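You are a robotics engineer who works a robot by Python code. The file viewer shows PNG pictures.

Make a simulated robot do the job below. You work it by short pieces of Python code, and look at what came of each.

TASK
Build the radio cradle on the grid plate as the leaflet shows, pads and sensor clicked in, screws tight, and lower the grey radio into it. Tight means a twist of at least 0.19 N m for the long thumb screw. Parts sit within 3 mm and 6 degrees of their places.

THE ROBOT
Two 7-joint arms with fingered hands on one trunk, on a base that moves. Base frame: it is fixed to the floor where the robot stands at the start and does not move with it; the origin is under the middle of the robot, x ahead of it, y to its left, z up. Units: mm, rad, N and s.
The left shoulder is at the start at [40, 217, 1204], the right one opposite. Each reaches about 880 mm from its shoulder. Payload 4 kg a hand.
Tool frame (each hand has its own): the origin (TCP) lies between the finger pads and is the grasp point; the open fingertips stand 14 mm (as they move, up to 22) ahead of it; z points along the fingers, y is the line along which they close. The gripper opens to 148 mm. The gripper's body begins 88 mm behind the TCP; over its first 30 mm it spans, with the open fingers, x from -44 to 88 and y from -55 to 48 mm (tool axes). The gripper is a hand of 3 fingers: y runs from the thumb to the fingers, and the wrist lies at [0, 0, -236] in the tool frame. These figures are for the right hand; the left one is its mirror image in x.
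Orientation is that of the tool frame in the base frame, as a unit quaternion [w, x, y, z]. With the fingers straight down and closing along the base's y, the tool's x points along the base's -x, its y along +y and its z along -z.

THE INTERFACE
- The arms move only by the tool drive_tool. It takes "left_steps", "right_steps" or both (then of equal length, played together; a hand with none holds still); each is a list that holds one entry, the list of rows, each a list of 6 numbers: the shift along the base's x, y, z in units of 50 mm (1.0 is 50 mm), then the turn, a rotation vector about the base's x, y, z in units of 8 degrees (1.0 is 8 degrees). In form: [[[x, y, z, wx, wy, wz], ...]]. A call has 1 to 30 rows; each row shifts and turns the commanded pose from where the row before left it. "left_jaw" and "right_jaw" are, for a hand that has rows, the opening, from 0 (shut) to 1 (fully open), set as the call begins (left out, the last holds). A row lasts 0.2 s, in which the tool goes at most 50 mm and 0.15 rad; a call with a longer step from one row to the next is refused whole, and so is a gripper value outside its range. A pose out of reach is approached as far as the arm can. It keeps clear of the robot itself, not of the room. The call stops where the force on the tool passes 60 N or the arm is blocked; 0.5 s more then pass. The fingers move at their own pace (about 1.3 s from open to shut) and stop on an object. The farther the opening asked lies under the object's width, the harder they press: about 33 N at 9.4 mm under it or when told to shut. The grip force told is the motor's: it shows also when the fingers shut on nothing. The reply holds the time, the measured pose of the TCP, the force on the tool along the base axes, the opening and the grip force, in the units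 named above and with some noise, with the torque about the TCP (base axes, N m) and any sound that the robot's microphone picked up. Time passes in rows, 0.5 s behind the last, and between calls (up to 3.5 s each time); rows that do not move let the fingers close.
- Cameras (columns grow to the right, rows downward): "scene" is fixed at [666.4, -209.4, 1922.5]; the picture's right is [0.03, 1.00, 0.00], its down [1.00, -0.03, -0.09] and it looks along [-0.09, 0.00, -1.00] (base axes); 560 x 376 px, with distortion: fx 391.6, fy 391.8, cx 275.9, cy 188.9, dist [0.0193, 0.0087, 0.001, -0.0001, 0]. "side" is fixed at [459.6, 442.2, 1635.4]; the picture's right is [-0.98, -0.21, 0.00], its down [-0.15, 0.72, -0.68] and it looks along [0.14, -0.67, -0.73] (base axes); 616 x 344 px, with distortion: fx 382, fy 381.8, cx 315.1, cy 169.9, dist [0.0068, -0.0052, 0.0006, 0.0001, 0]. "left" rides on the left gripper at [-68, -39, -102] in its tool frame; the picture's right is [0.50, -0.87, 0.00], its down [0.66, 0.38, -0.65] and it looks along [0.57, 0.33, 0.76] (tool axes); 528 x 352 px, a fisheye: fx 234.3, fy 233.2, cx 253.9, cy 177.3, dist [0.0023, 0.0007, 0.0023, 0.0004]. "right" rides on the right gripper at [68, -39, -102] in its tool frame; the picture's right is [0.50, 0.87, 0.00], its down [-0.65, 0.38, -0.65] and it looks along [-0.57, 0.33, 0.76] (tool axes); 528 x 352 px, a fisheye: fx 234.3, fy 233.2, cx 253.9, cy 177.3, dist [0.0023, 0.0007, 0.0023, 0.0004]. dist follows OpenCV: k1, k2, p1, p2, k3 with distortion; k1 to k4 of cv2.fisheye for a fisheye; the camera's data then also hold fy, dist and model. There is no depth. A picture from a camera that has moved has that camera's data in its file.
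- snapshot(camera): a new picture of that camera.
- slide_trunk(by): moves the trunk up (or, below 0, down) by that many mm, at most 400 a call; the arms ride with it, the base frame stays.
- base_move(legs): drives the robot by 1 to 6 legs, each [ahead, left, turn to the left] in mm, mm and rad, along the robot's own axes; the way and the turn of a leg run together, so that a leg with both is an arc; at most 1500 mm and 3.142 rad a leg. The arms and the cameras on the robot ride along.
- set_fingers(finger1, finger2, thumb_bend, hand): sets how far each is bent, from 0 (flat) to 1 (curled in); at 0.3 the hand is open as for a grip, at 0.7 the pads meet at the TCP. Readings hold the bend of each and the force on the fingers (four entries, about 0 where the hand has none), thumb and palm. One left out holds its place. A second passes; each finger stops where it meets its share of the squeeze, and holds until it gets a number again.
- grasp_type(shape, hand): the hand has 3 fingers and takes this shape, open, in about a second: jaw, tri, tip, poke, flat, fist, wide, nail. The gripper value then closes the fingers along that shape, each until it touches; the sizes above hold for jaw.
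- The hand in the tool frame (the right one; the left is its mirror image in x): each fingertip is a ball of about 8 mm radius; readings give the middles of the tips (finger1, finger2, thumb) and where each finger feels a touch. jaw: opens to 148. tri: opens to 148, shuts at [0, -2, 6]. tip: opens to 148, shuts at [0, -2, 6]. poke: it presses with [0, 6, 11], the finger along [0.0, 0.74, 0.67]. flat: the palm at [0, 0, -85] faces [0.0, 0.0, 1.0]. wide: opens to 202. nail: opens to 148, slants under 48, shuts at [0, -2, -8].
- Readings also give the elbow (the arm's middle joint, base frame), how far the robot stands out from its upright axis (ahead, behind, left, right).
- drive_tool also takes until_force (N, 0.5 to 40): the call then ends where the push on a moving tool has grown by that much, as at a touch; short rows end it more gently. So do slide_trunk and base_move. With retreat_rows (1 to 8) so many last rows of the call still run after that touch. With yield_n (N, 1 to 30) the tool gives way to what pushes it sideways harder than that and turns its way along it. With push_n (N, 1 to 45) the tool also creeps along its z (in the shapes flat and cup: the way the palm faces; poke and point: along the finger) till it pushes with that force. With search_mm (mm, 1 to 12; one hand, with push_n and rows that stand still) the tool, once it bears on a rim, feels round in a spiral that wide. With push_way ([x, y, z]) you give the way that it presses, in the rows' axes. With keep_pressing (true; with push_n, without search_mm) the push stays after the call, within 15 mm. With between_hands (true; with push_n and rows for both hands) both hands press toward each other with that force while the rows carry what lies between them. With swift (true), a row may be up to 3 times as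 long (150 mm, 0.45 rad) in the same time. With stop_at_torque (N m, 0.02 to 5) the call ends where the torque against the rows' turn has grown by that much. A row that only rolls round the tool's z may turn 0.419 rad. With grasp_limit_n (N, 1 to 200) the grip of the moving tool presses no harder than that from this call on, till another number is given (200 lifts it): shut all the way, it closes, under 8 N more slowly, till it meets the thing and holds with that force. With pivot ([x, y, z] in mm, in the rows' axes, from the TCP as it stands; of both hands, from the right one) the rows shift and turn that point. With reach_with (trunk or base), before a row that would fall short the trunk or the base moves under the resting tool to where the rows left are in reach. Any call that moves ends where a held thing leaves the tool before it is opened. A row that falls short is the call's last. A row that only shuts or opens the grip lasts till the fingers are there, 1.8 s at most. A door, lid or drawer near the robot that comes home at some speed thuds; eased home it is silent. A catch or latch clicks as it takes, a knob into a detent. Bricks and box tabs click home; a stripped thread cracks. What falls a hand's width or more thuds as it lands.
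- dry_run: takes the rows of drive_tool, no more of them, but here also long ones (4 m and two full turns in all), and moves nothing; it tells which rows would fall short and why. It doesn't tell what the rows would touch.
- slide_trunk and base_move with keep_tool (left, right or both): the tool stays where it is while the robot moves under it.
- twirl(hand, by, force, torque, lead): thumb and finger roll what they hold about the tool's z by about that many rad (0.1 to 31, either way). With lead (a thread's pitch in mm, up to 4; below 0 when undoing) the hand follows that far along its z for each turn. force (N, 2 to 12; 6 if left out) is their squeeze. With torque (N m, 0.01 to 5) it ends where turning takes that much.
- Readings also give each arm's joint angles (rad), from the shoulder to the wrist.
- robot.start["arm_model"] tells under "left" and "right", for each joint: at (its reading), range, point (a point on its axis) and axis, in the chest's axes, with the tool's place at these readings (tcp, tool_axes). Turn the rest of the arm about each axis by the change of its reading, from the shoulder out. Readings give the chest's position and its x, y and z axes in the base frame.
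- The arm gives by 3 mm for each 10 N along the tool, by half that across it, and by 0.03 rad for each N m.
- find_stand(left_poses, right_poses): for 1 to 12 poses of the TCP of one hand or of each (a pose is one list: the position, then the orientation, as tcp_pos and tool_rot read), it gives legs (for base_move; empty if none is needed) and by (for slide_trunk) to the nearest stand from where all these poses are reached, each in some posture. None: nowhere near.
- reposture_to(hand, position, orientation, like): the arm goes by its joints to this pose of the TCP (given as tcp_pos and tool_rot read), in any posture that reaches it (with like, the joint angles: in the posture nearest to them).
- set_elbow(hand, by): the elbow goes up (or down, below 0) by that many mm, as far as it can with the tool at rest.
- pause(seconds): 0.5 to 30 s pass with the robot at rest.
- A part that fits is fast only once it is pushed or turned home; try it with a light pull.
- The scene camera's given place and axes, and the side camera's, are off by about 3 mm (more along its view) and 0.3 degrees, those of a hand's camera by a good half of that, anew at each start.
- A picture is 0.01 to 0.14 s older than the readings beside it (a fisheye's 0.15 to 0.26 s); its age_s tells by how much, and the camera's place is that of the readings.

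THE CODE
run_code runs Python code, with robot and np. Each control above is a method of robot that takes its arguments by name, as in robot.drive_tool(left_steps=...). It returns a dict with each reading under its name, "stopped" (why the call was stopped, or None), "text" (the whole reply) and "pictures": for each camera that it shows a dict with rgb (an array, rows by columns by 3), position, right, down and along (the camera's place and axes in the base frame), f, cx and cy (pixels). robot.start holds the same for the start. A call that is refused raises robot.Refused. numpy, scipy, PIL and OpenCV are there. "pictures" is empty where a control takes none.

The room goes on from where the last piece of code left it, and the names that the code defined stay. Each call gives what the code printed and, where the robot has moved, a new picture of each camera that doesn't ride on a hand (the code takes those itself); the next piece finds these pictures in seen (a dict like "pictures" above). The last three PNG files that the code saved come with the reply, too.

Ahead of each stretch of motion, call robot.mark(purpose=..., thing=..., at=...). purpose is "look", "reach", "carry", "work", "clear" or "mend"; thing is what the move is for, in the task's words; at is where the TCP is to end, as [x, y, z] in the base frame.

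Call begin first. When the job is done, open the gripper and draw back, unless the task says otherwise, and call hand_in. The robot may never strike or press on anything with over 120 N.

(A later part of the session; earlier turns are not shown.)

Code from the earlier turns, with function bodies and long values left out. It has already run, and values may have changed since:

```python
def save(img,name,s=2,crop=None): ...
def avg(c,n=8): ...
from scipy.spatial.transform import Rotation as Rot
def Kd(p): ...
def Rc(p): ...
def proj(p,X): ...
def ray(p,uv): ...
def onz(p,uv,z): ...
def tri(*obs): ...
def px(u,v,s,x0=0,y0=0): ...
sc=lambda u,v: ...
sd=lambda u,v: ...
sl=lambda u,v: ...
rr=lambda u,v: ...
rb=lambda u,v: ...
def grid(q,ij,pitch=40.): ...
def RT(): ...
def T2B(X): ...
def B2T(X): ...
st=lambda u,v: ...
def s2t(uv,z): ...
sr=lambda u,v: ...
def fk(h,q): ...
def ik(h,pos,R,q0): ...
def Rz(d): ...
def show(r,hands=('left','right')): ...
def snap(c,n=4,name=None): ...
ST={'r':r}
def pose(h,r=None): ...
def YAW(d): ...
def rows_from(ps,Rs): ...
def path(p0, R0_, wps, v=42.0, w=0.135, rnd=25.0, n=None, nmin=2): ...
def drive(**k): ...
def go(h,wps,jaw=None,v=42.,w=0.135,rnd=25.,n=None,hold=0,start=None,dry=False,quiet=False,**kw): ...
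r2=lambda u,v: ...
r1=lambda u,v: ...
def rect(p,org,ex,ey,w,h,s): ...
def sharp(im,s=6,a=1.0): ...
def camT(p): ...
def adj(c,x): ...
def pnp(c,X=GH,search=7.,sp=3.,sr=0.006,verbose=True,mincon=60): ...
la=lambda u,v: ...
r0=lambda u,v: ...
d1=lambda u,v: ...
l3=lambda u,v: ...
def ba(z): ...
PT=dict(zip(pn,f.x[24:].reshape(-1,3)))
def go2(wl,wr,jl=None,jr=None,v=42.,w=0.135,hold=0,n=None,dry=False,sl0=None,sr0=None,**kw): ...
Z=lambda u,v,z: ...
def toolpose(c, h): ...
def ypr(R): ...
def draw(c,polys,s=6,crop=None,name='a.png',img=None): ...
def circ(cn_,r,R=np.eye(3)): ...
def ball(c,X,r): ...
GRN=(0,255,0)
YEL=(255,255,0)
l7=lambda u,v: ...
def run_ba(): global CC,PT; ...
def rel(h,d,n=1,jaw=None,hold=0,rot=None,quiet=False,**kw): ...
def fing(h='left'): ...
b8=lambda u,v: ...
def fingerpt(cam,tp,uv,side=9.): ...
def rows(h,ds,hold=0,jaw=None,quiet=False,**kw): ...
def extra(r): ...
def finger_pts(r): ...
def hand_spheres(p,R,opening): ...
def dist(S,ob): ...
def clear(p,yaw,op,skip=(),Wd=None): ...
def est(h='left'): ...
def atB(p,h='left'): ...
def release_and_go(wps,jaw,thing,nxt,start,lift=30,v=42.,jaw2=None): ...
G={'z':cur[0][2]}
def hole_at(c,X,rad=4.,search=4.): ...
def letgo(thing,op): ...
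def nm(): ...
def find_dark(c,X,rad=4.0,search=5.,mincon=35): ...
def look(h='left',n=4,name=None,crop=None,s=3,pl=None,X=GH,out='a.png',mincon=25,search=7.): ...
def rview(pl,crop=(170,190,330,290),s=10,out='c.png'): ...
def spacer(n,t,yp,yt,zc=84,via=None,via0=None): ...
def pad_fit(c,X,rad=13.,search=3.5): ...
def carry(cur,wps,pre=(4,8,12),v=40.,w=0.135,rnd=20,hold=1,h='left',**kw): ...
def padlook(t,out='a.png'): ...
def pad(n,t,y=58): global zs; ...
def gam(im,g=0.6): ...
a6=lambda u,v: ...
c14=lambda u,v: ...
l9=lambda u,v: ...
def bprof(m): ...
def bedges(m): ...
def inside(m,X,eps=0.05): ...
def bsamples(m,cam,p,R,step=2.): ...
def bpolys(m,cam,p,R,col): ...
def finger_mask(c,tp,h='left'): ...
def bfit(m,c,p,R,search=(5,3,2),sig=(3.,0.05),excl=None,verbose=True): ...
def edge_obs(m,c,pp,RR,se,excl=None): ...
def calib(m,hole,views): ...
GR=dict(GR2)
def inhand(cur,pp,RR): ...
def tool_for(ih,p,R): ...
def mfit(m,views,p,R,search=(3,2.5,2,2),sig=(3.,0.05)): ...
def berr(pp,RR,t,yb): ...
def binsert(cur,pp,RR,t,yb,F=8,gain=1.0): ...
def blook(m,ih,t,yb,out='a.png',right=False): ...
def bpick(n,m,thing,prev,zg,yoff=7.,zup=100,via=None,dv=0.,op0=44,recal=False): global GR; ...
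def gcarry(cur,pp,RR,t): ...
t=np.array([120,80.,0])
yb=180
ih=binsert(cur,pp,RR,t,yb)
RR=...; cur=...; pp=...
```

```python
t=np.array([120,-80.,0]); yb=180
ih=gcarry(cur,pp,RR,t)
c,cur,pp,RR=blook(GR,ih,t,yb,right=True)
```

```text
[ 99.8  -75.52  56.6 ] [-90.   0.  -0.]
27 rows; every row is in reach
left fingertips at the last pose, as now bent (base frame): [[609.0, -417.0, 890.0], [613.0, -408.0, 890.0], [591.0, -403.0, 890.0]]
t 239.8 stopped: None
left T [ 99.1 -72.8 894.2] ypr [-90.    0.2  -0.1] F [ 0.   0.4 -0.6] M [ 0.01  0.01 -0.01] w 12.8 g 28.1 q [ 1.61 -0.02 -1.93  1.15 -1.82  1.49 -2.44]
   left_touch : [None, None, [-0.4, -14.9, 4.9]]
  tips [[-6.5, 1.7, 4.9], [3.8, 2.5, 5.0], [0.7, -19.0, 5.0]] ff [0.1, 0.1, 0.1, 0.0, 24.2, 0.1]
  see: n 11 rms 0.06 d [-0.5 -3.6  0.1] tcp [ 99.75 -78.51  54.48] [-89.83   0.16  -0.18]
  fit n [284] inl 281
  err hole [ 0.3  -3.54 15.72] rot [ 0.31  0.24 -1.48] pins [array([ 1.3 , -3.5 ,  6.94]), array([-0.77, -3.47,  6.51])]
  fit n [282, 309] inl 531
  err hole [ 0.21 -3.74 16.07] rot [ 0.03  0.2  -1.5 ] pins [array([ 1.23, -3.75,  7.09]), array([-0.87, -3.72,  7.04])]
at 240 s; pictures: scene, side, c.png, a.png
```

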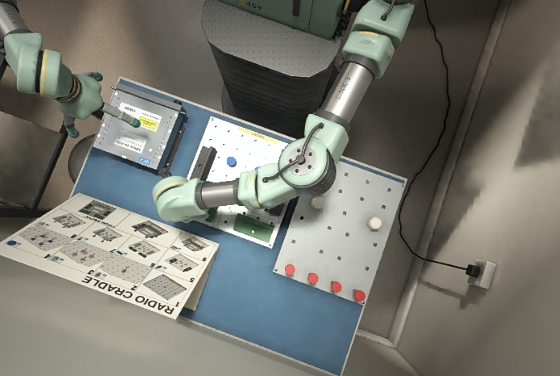

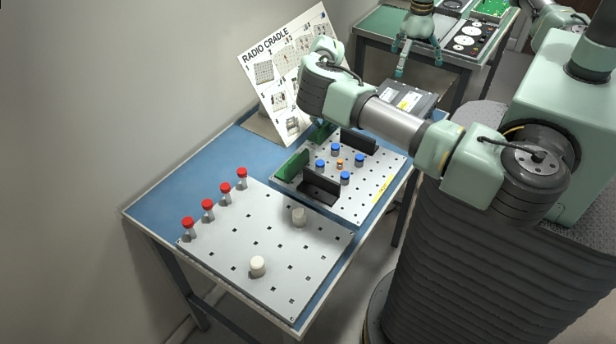

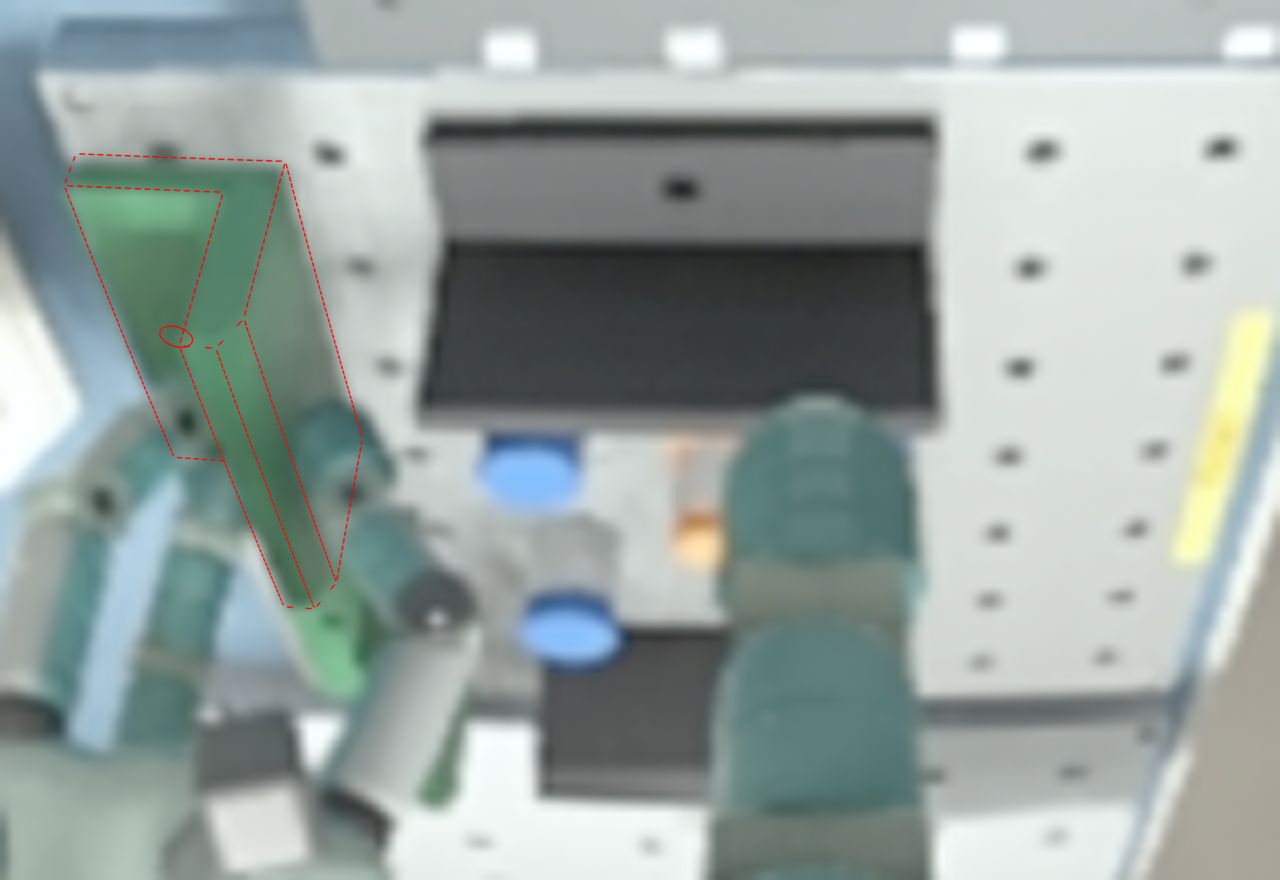

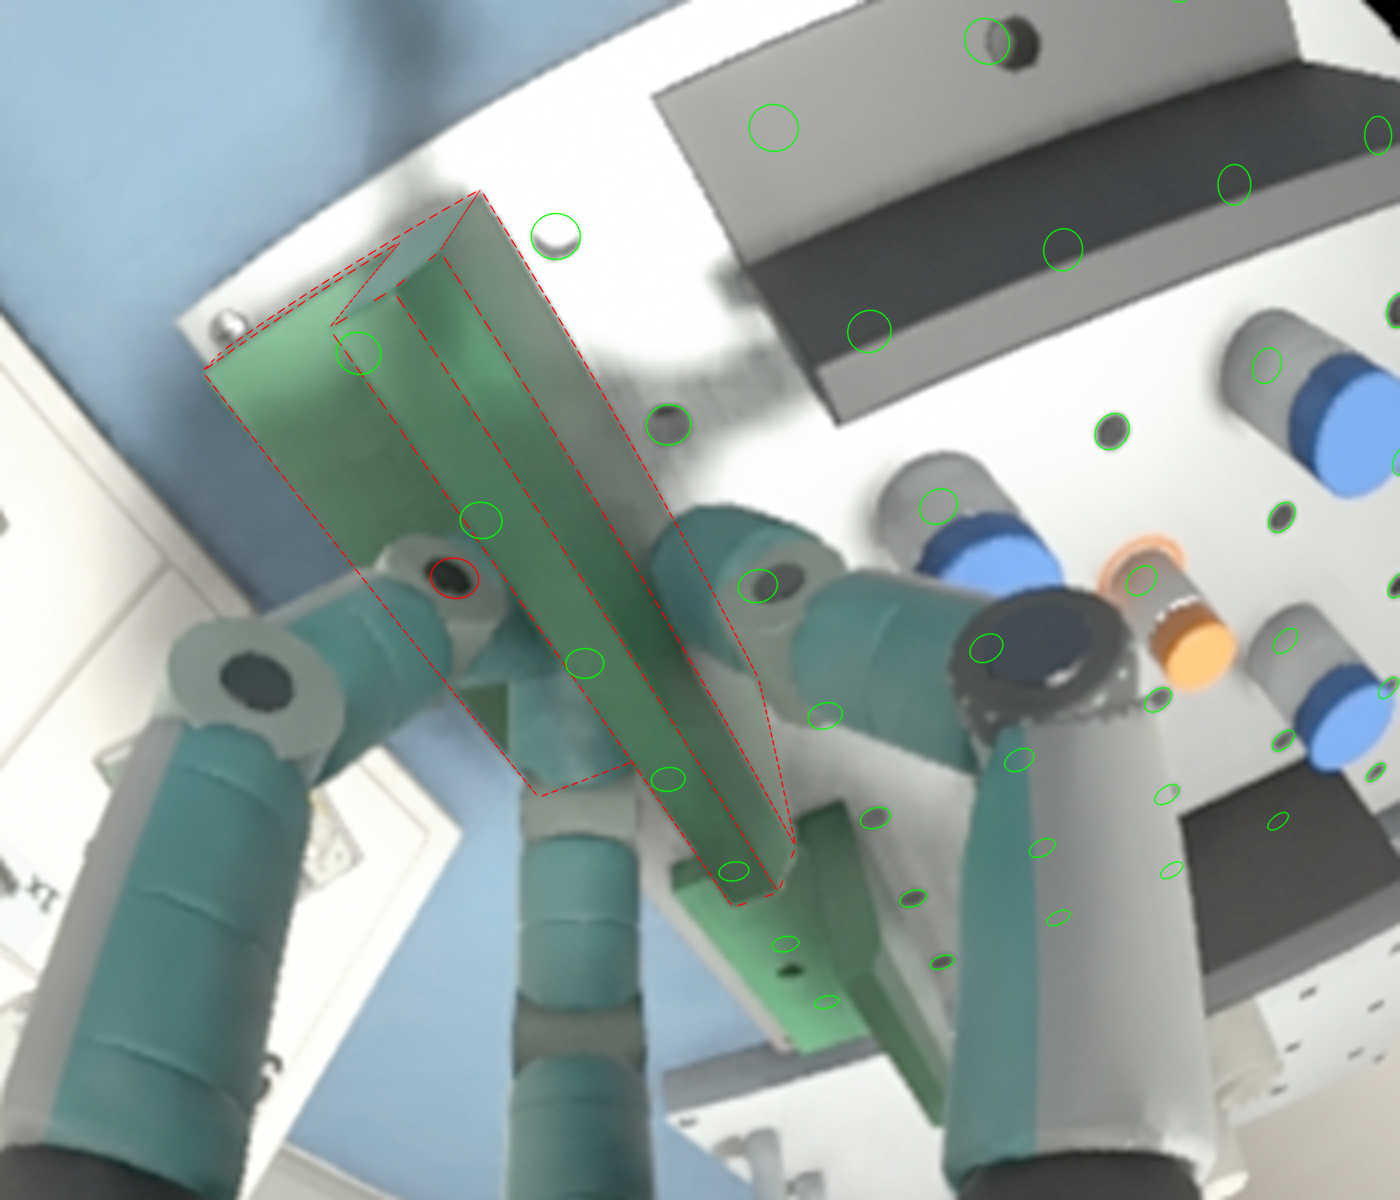

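```python
def binsert(cur,pp,RR,t,yb,F=8,dz=3):
    ih=inhand(cur,pp,RR); tp,tR=tool_for(ih,t+[0,0,pp[2]-dz],Rz(yb))
    d=tp-cur[0]; w=np.degrees(Rot.from_matrix(tR@cur[1].T).as_rotvec()); print('correct',d,w)
    nrow=int(np.ceil((pp[2]-dz+6)/2.5))
    r=rows('left',[list(d/2)+list(w/2)]*2+[[0,0,-2.5]]*nrow,until_force=F); print(est()[0],'seat at',tp[2]-(pp[2]-dz))
    return ih
ih=binsert(cur,pp,RR,t,yb)
c,cur,pp,RR=blook(GR,ih,t,yb,right=True)
```

```text
correct [-0.48  3.22 -3.08] [-0.03 -0.2   1.5 ]
t 242.7 stopped: stopped in row 10 (left hand): the force on the tool changed by as much as was asked; the commanded pose now lies on the row's line, as far along as the tool got
left T [ 99.4 -70.8 876.1] ypr [-88.5  -0.1   0.1] F [ 0.9 -1.2  1.3] M [-0.   -0.05  0.02] w 12.9 g 28.2 q [ 1.58 -0.02 -1.94  1.15 -1.83  1.47 -2.4 ]
   left_touch : [None, None, [-0.2, -16.0, 4.8]]
   stopped in row 10 (left hand) : the force on the tool changed by as much as was asked; the commanded pose now lies on the row's line, as far along as the tool got
  tips [[-6.5, 1.7, 4.9], [3.8, 2.5, 5.0], [0.7, -19.0, 5.0]] ff [0.0, 0.0, 0.0, 0.1, 24.8, 0.0]
[101.63 -73.07  36.5 ] seat at 38.33150205508181
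  see: n 11 rms 0.12 d [-1.  -1.  -0.4] tcp [ 99.32 -74.47  37.  ] [-88.38  -0.17   0.1 ]
  fit n [287] inl 275
  err hole [ 0.55  0.55 -1.08] rot [-0.04 -0.68 -0.37] pins [array([  0.92,   0.54, -10.11]), array([  0.4 ,   0.54, -10.05])]
  fit n [288, 328] inl 532
  err hole [ 0.44  0.46 -0.75] rot [-0.2  -0.69 -0.36] pins [array([ 0.8 ,  0.43, -9.89]), array([ 0.29,  0.43, -9.62])]
at 243 s; pictures: scene, side, c.png, a.png
```

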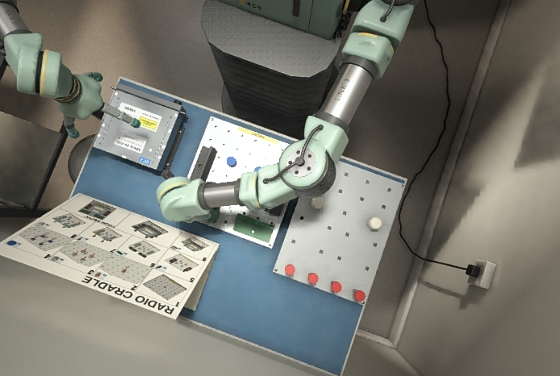

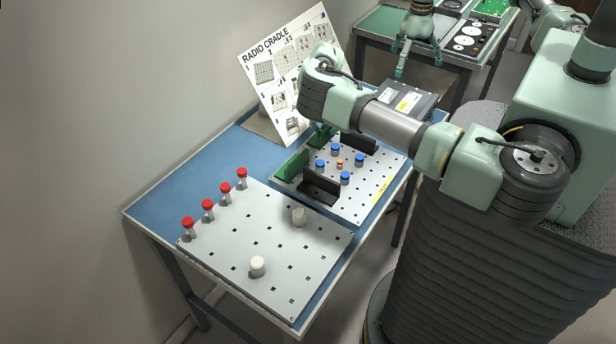

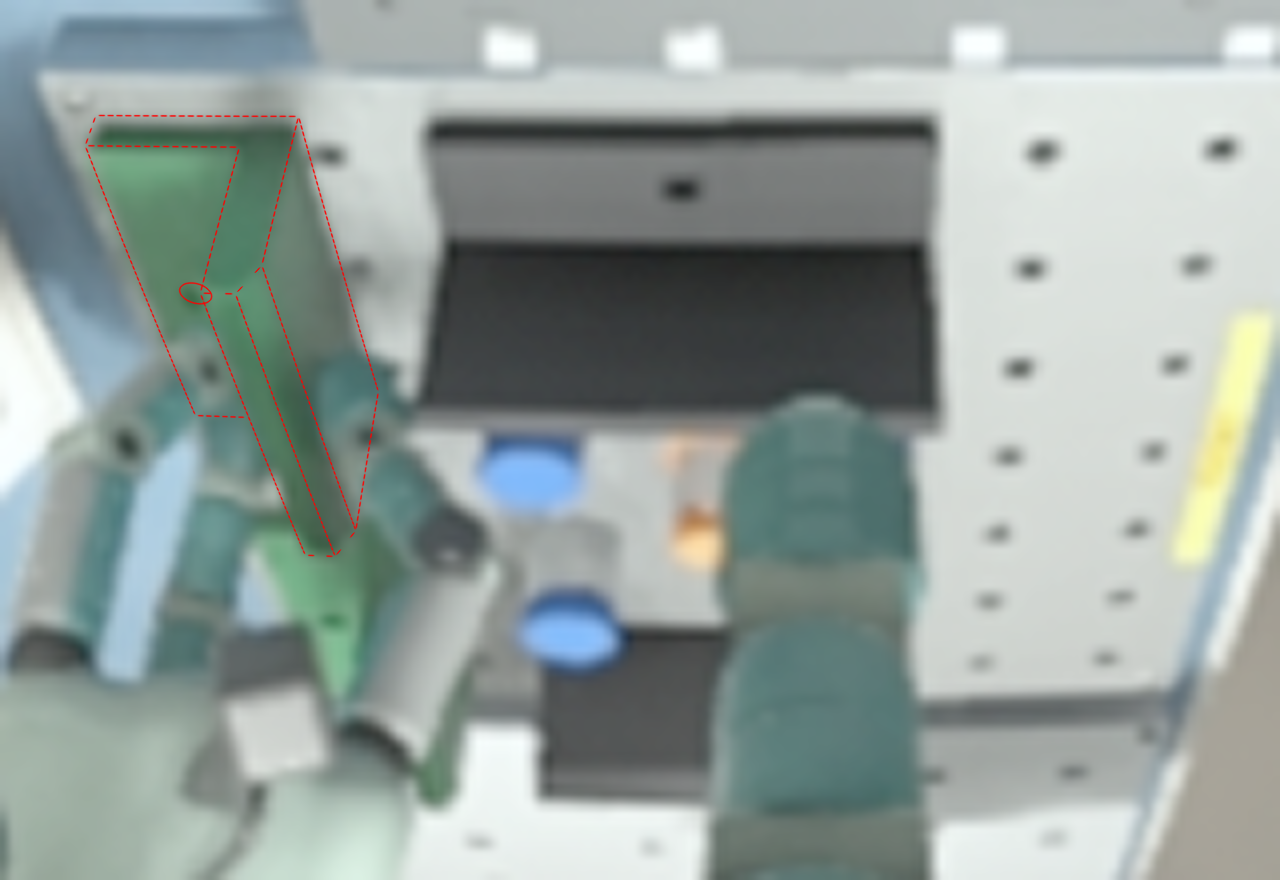

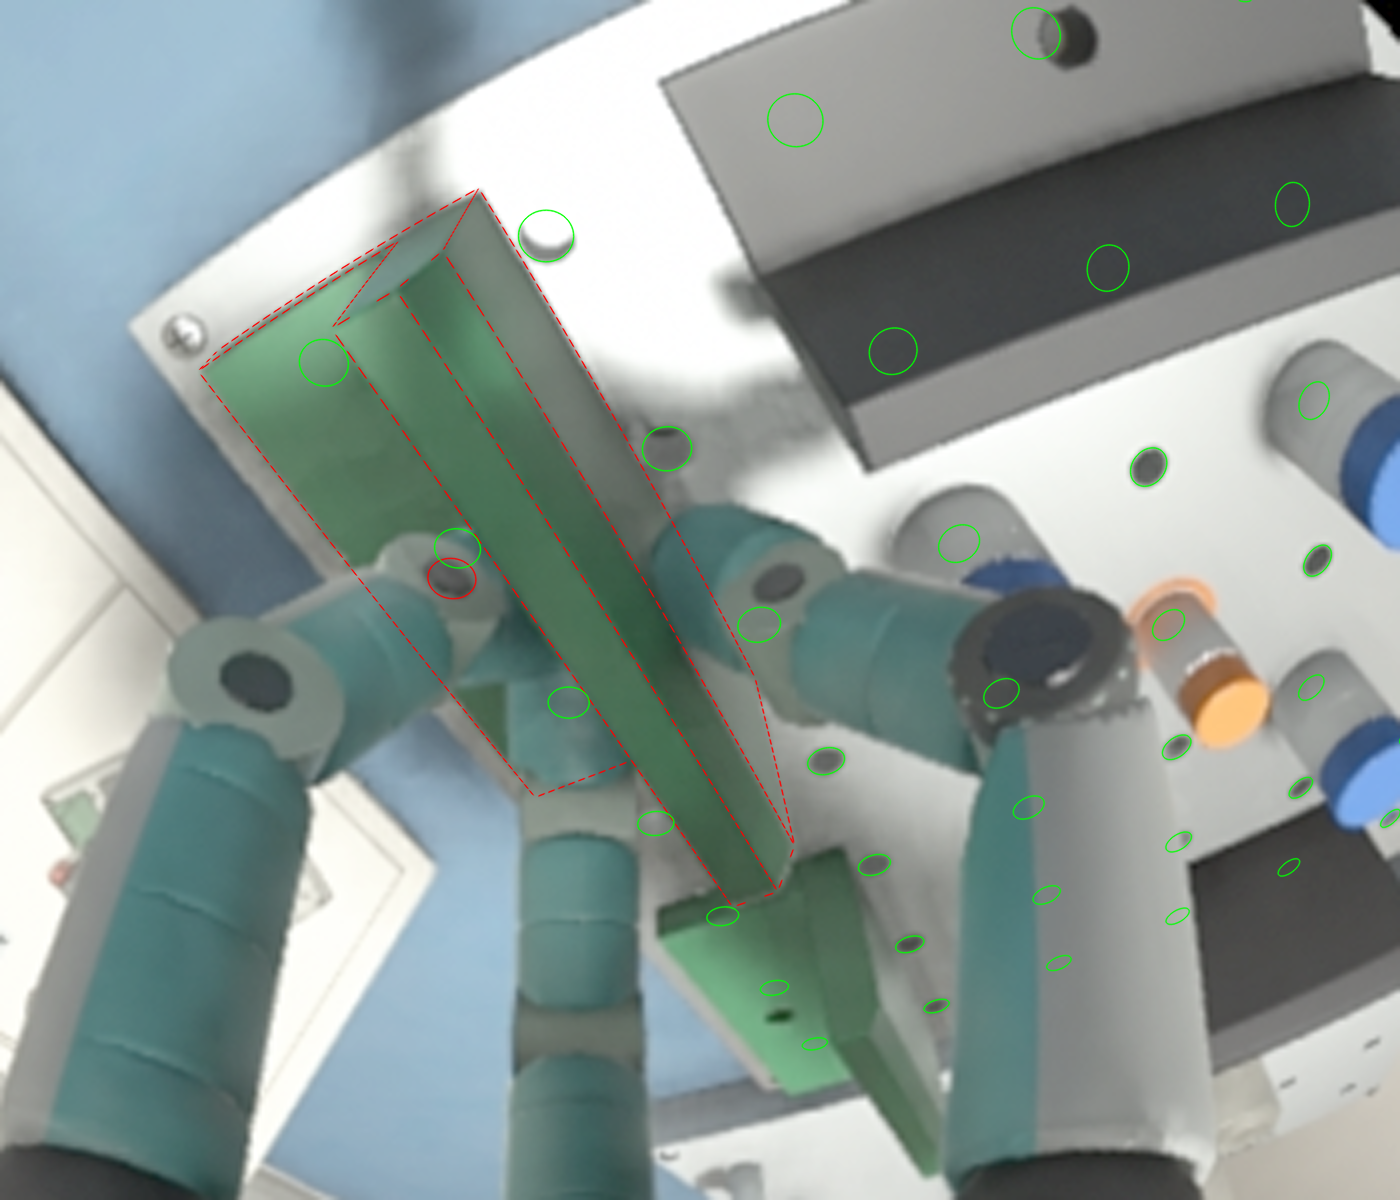

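```python
c,cur=letgo('green bracket',40)
robot.mark(purpose='clear',thing='green bracket',at=atB([*cur[0][:2],108]))
r=go('left',[(cur[0]+[0,0,50],None),(cur[0]+[0,12,72],YAW(-75))],start=cur,rnd=12,v=36)
robot.mark(purpose='reach',thing='thumb screw',at=atB([*PT['sc0'][:2],68]))
r=robot.grasp_type(shape='tip',hand='left'); ST['r']=r; show(r,('left',)); fing()
c,cur=look(name=nm(),out='b.png',s=3)
n='sc0'; tg=np.array([*PT[n][:2],94.])
r=go('left',[(np.array([135,70,112.]),YAW(10)),(tg+[0,0,16],YAW(90)),(tg,None)],start=cur,rnd=12,hold=1,w=0.145,jaw=38/148); fing()
c,cur=look(name=nm(),s=6,crop=(150,40,360,240),pl=lambda c,a:[(circ(PT[n],13.5),GRN),(circ([*PT[n][:2],52],13.5),YEL),(circ([*PT[n][:2],2],6),YEL)])
```

```text
see: n 11 rms 0.09 d [-0.2 -1.5 -1.6] tcp [ 99.05 -73.44  36.29] [-88.41  -0.17   0.12]
t 246.0 stopped: None
left T [ 96.2 -58.6 948.7] ypr [-75.    0.2   0.2] F [0.2 0.7 0. ] M [ 0.    0.   -0.01] w 40.5 g 0.0 q [ 1.71  0.04 -1.9   1.23 -1.79  1.57 -2.2 ]
t 246.9 stopped: None
left T [ 96.4 -59.  948.5] ypr [-75.    0.2   0.2] F [-0.1 -0.4  0.5] M [-0.02  0.02 -0.02] w 138.8 g 0.1 q [ 1.71  0.04 -1.9   1.23 -1.79  1.57 -2.2 ]
  tips [[-69.8, 40.0, 6.2], [70.6, 39.9, 5.9], [0.4, -81.4, 6.5]] ff [0.1, 0.0, 0.0, 0.1, 0.1, 0.0]
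  see: n 17 rms 0.1 d [-1.1 -1.8 -0.4] tcp [ 99.43 -61.78 109.13] [-74.75   0.04   0.07]
t 253.2 stopped: None
left T [174.2 208.9 933.4] ypr [89.6  0.3  0.2] F [-0.4  0.   0.7] M [-0.    0.01  0.01] w 39.2 g 0.2 q [ 1.61  0.5  -1.8   1.11 -1.96  1.68  0.09]
  tips [[-23.0, 13.1, 4.7], [22.9, 13.0, 6.4], [0.3, -27.2, 5.9]] ff [0.1, 0.1, 0.1, 0.0, 0.0, 0.0]
  see: n 5 rms 0.09 d [-0.9  1.1 -0.7] tcp [175.05 207.09  93.2 ] [89.74  0.27  0.33]
at 253 s; pictures: scene, side, b.png, a.png
```

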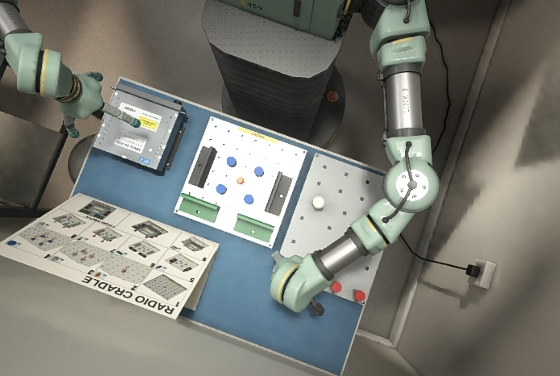

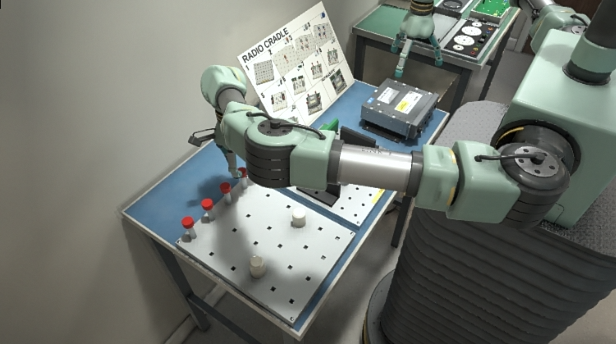

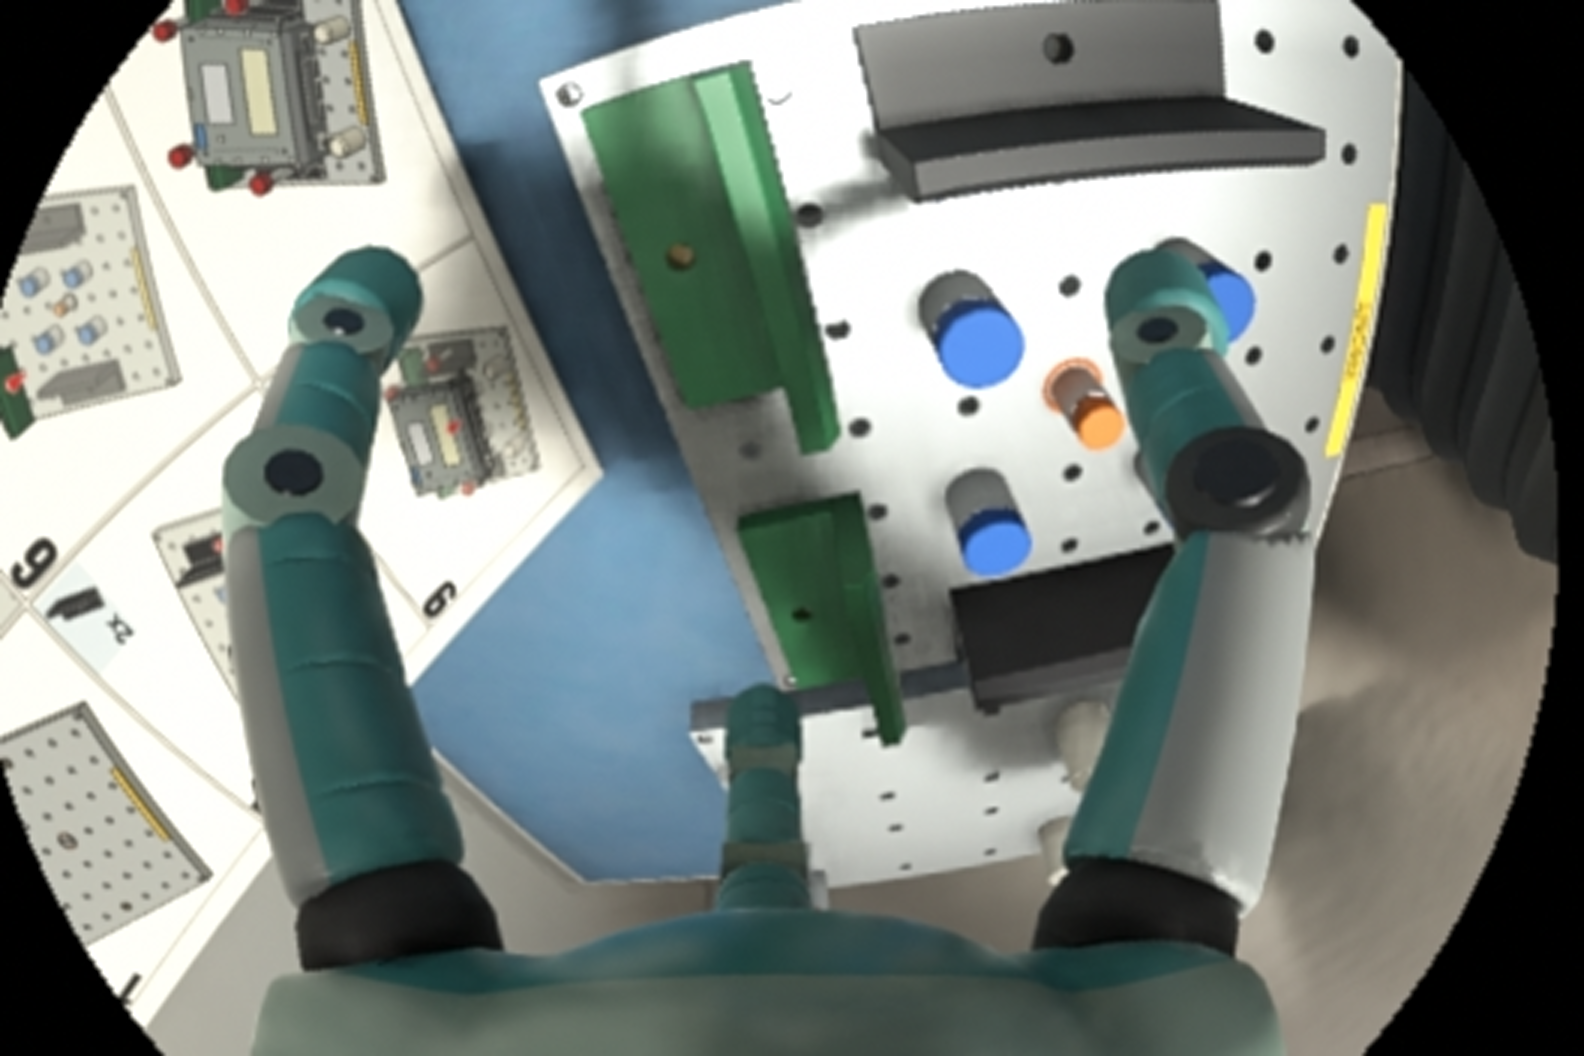

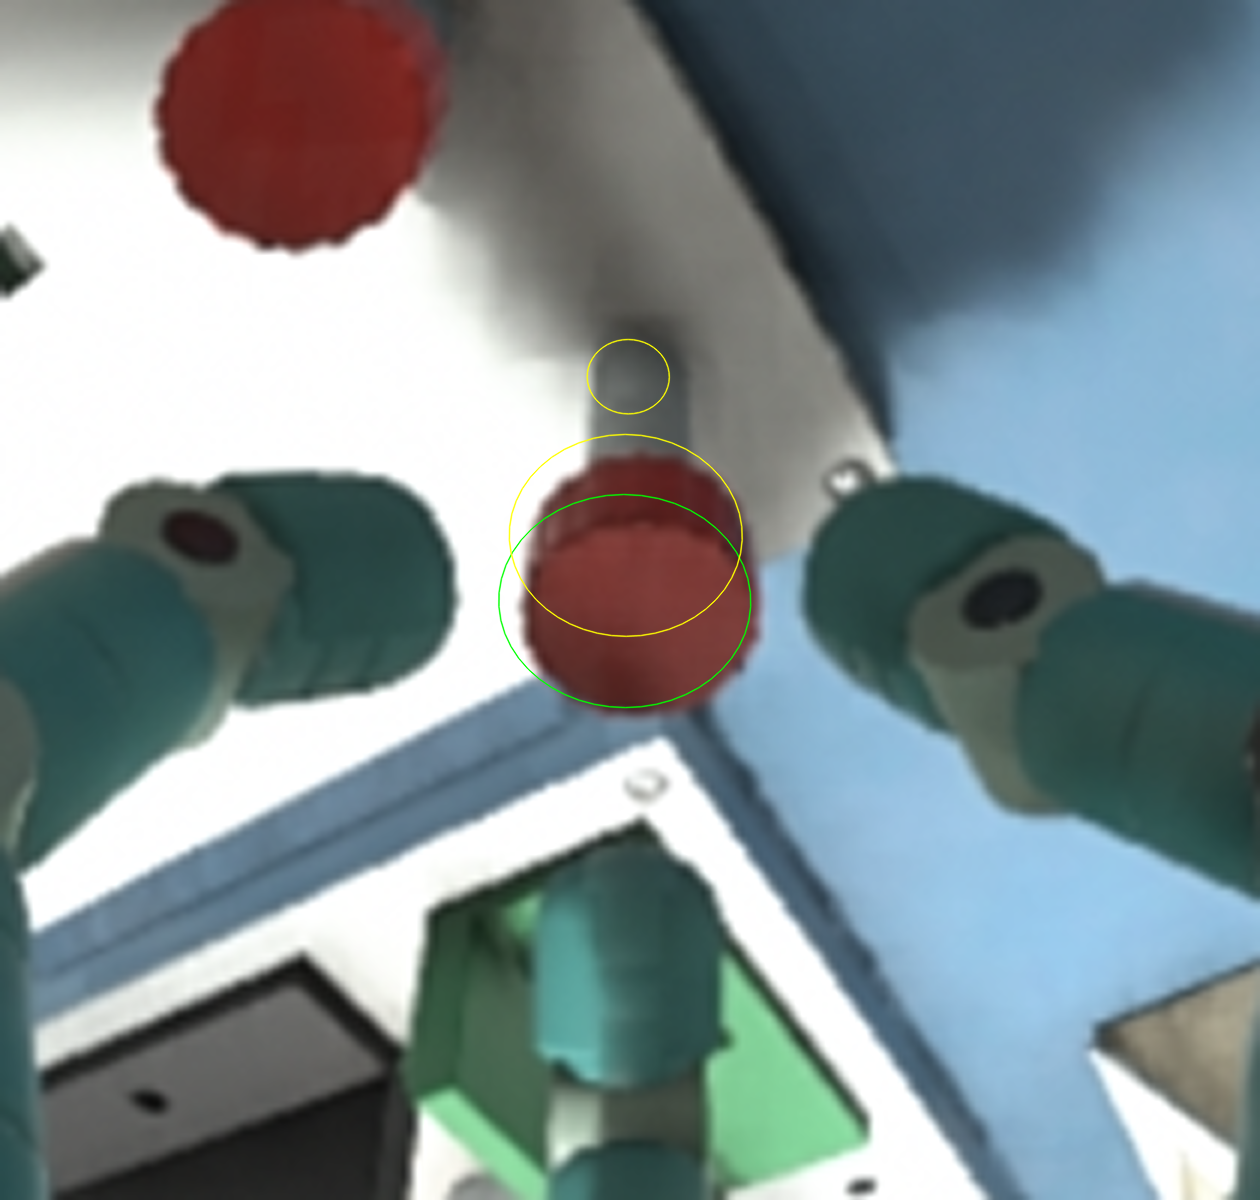

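```python
f=pad_fit(c,[*PT[n][:2],67.],rad=12.6); print(f, onz(c,px(641,618,6,150,40),67.))
tg=np.array([*(PT[n][:2]+f[0]),67.5])
r=go('left',[(tg,YAW(90))],start=cur,v=16,rnd=5); assert np.linalg.norm(r['left_force'])<3
r=rows('left',[[0,0,0]],hold=1,jaw=0,grasp_limit_n=20)
c,cur=look(name=nm(),s=8,crop=(180,70,330,220),pl=lambda c,a:[(circ([*a[0][:2],67],12.6),GRN),(circ([*a[0][:2],51],12.6),YEL),(circ([*a[0][:2],2],6.5),YEL)])
```

```text
(array([ 0.27, -2.75]), np.float64(12.5), 26) [[174.8 203.8  67. ]]
t 254.5 stopped: None
left T [172.8 204.6 908.4] ypr [89.6 -0.3 -0.1] F [-0.3  0.4  0.4] M [-0.05  0.04 -0.03] w 39.2 g 0.1 q [ 1.56  0.49 -1.78  1.12 -1.98  1.63  0.13]
t 256.2 stopped: None
left T [173.1 204.5 908.1] ypr [89.6 -0.3 -0.1] F [-0.1  0.1  0.5] M [-0.02 -0.01  0.03] w 23.8 g 13.8 q [ 1.56  0.49 -1.78  1.12 -1.97  1.63  0.13]
   left_mean force : [-0.07, -0.07, 0.16]
   left_touch : [[-15.6, 8.0, 5.5], [6.8, 2.9, 5.1], [-1.7, -14.2, 4.7]]
  tips [[-19.1, 10.6, 5.0], [11.1, 5.8, 5.7], [-0.3, -18.7, 5.1]] ff [11.3, 10.5, 0.1, 0.0, 10.8, 0.0]
  see: n 4 rms 0.09 d [-1.4 -0.4  0.2] tcp [174.73 202.75  66.62] [89.77 -0.27 -0.03]
at 256 s; pictures: scene, side, a.png
```

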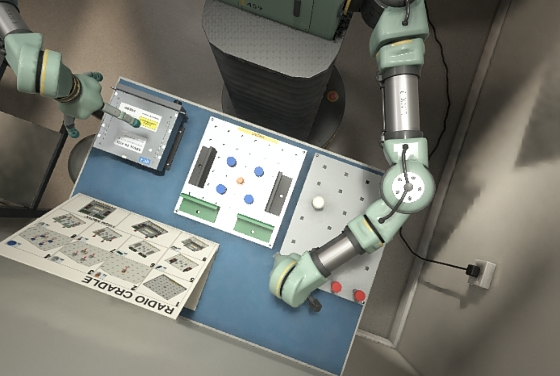

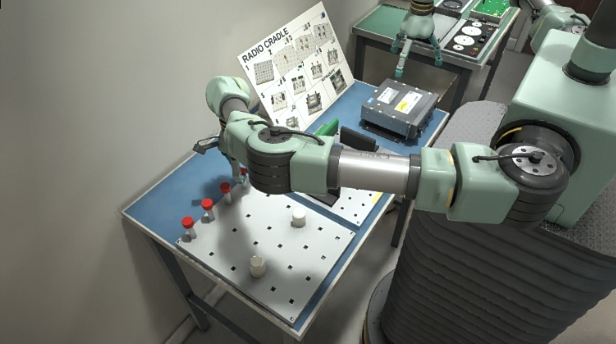

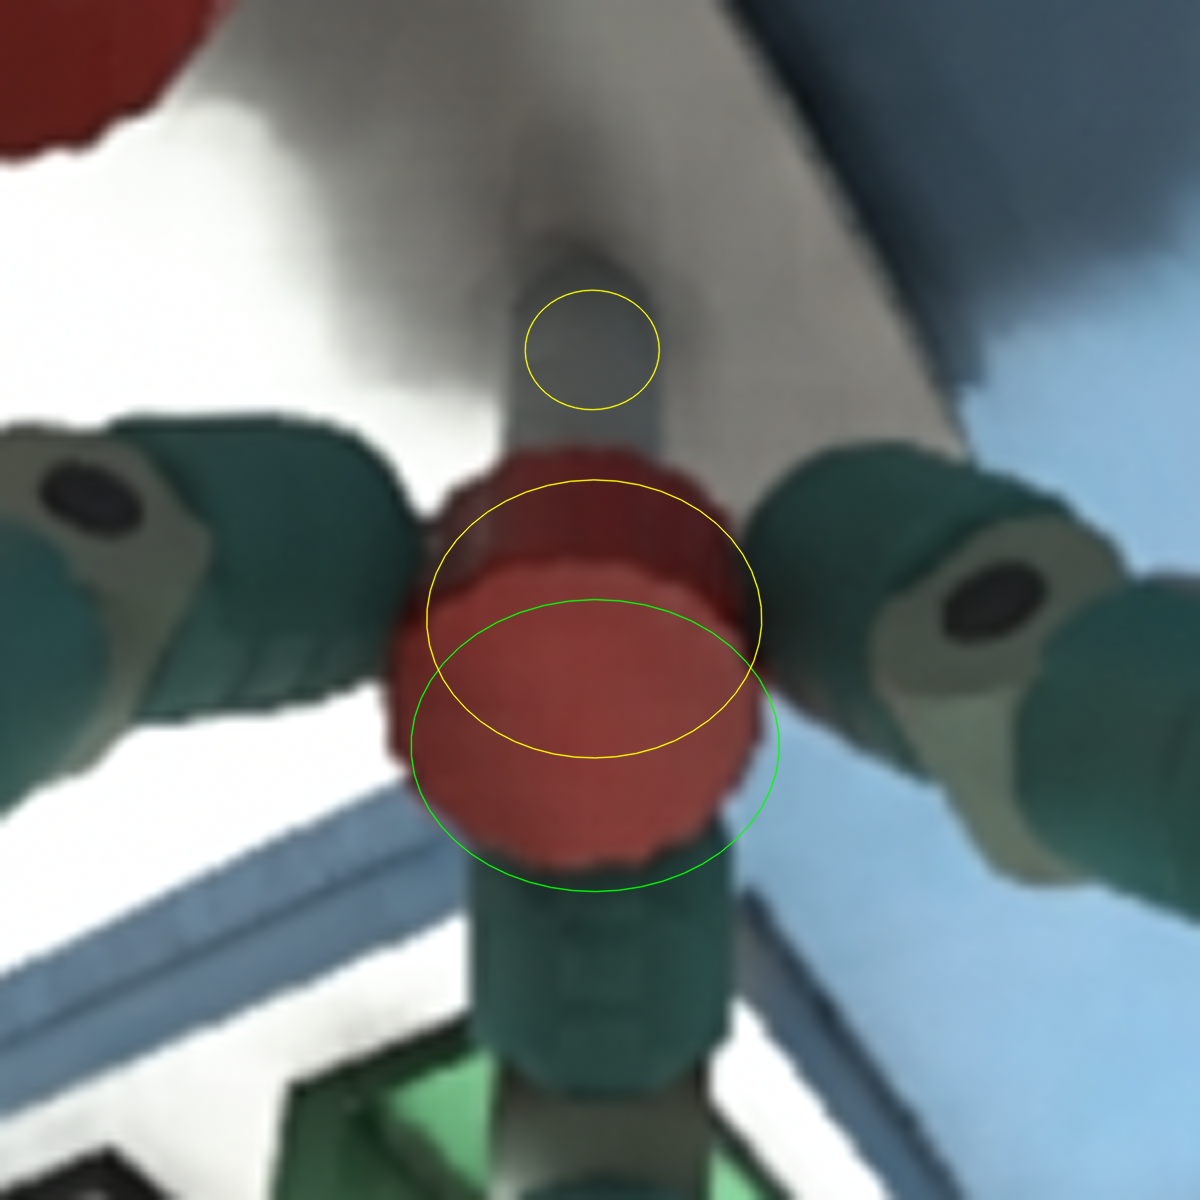

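```python
f=pad_fit(c,[*cur[0][:2],67.],rad=12.6,search=4.5); print(f)
o=cur[1].T@np.r_[f[0],0]; G['z']=cur[0][2]; print('in hand (tool)',o)
t=np.array([0,-120.,0]); y=0
tp=t+[0,0,103]-YAW(y)@o
robot.mark(purpose='carry',thing='thumb screw',at=atB(tp-[0,0,20]))
wps=[(cur[0]+[0,0,86],YAW(90)),(np.r_[tp[:2],152],YAW(y)),(tp,None)]
r=carry(cur,wps,pre=(4,8,12),v=38,rnd=14)
c,cur=look(name=nm(),out=None); zh=cur[0][2]-G['z']+67
pl=[(circ([*t[:2],9.5],4),GRN),(circ([*t[:2],zh],12.6),GRN),(circ([*t[:2],zh-65],6.5),YEL),(circ([*t[:2],zh-83],3.5),YEL)]
draw(c,pl,9,(190,60,320,200),'a.png',img=gam(c['rgb']))
cr=rview(pl,crop=(195,190,275,290),s=13)
```

```text
(array([0.13, 3.05]), np.float64(12.76), 56)
in hand (tool) [-3.05 -0.12 -0.  ]
t 260.9 stopped: None
left T [  -4.9 -117.5  943.6] ypr [ 0.3  0.2 -0.2] F [-0.3 -0.2 -0.4] M [-0.    0.01  0.03] w 23.7 g 14.2 q [ 1.68 -0.02 -1.78  1.54 -1.94  1.62 -0.5 ]
   left_touch : [[-15.2, 8.2, 4.9], [6.8, 3.0, 4.6], [-2.5, -14.2, 4.8]]
  tips [[-19.1, 10.6, 5.0], [11.1, 5.8, 5.7], [0.0, -17.6, 5.1]] ff [12.8, 9.9, 0.0, 0.1, 11.5, 0.0]
  see: n 11 rms 0.1 d [ 1.8 -0.3  0.8] tcp [  -1.67 -121.28  105.31] [ 0.32  0.02 -0.17]
at 261 s; pictures: scene, side, a.png, c.png
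```

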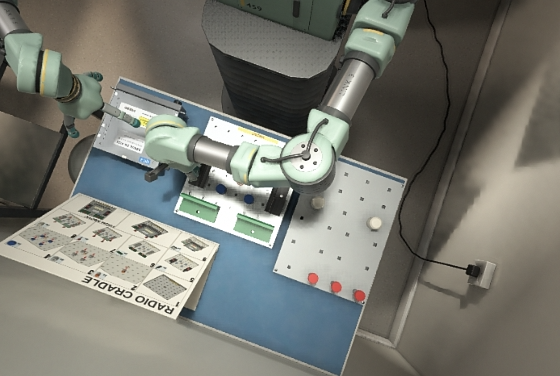

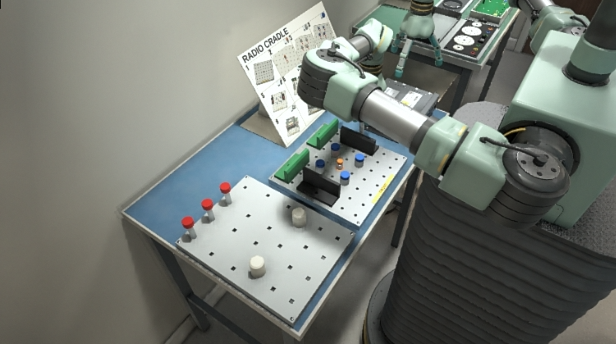

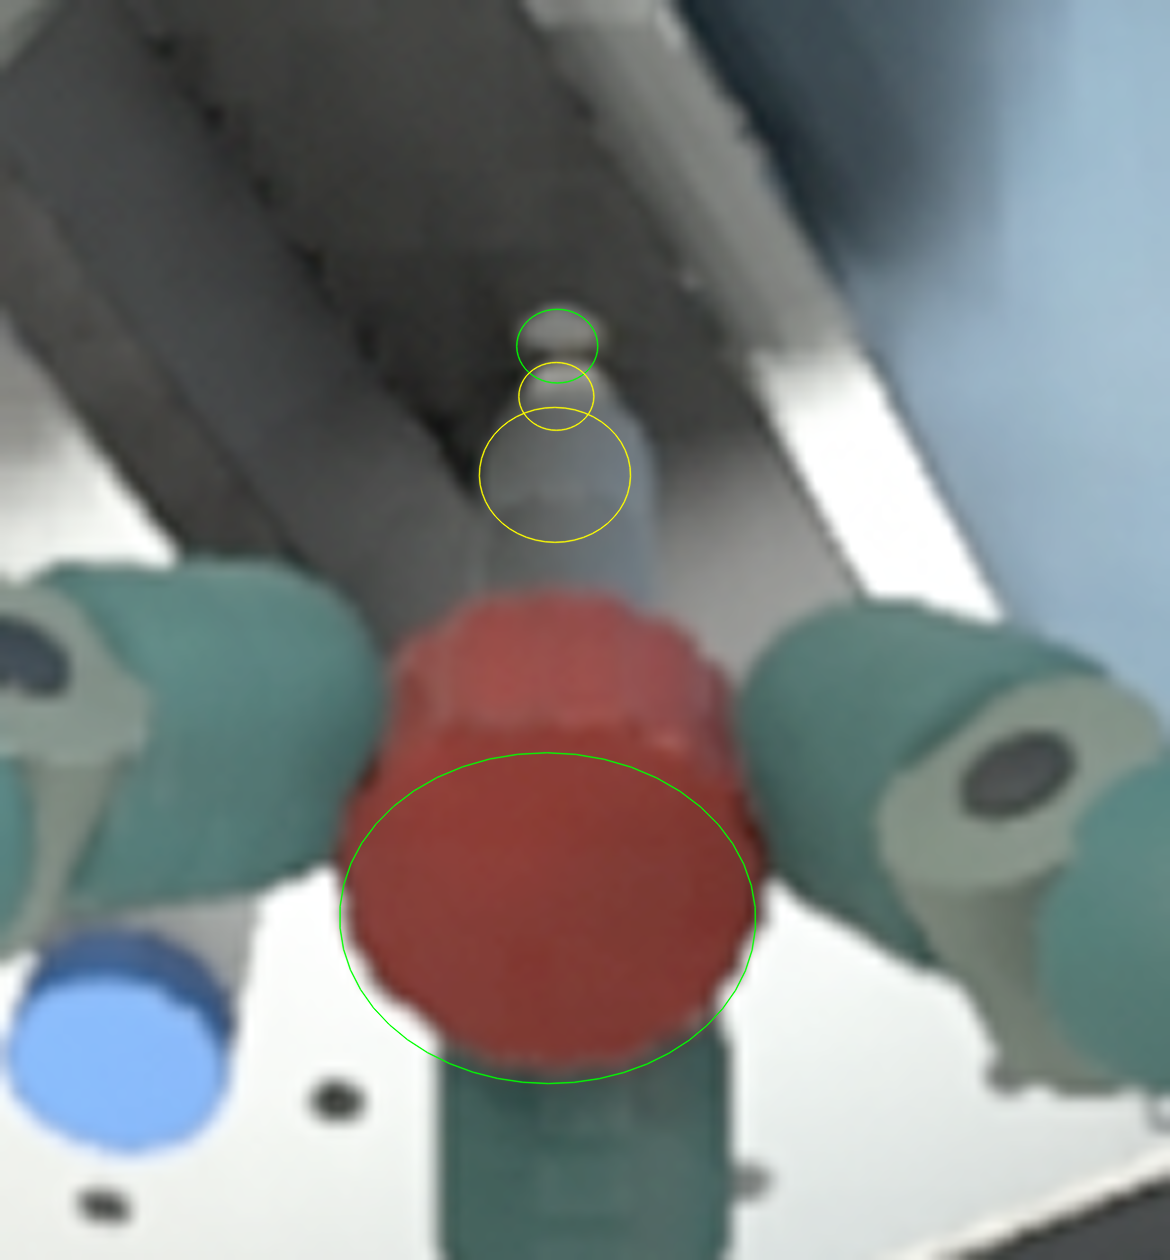

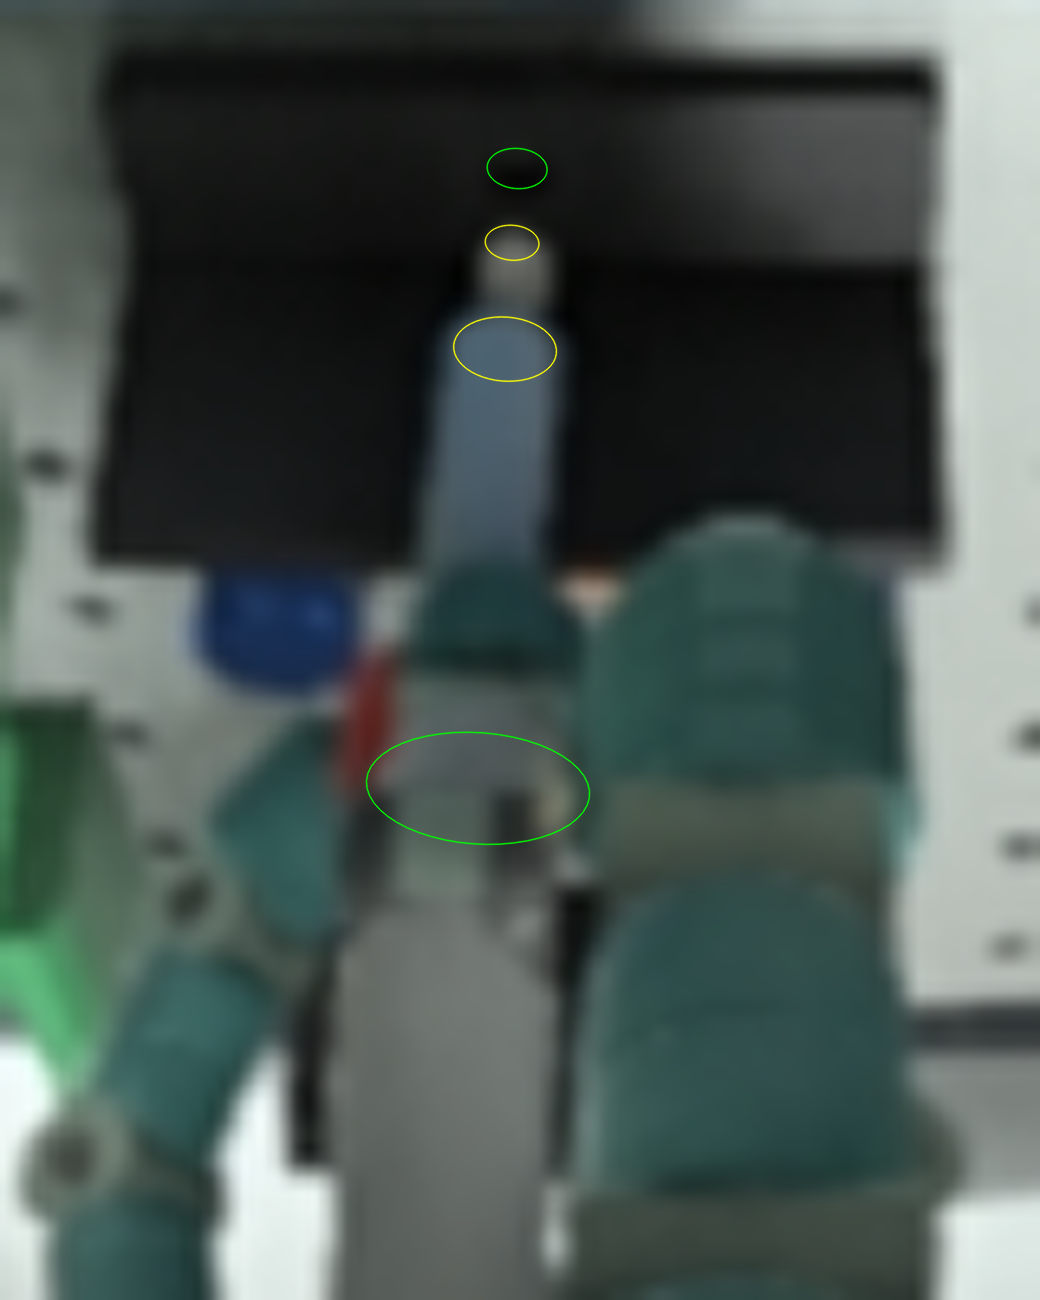

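```python
r=rows('left',[[-0.7,0.45,-4,0,-0.55,0]]*2+[[0,0,-2.5]]*10,until_force=4)
c,cur=look(name=nm(),out=None); zh=cur[0][2]-G['z']+67; print('head top',zh,'tip z',zh-81)
pl=[(circ([*t[:2],9.5],4),GRN),(circ([*t[:2],zh],12.6),GRN),(circ([*t[:2],zh-65],7),YEL)]
draw(c,pl,9,(190,60,320,200),'a.png',img=gam(c['rgb']))
cr=rview(pl,crop=(195,190,275,290),s=13)
```

```text
t 263.6 stopped: stopped in row 11 (left hand): the force on the tool changed by as much as was asked; the commanded pose now lies on the row's line, as far along as the tool got
left T [  -6.9 -117.3  919.2] ypr [ 0.3 -1.  -0.3] F [-0.   2.5  1.6] M [ 0.01 -0.03  0.03] w 23.7 g 16.2 q [ 1.64 -0.02 -1.81  1.57 -1.99  1.58 -0.45]
   left_touch : [[-15.6, 8.6, 5.2], [5.7, 3.8, 5.0], [-1.1, -12.6, 5.3]]
   stopped in row 11 (left hand) : the force on the tool changed by as much as was asked; the commanded pose now lies on the row's line, as far along as the tool got
  tips [[-17.6, 12.5, 5.1], [11.4, 6.3, 5.6], [0.0, -17.6, 5.1]] ff [16.4, 11.8, 0.1, 0.1, 13.5, 0.0]
  see: n 14 rms 0.13 d [ 0.6 -1.5  0.6] tcp [  -4.4  -120.22   79.68] [ 0.39 -1.15 -0.19]
head top 80.05933273156701 tip z -0.9406672684329891
at 264 s; pictures: scene, side, a.png, c.png
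```

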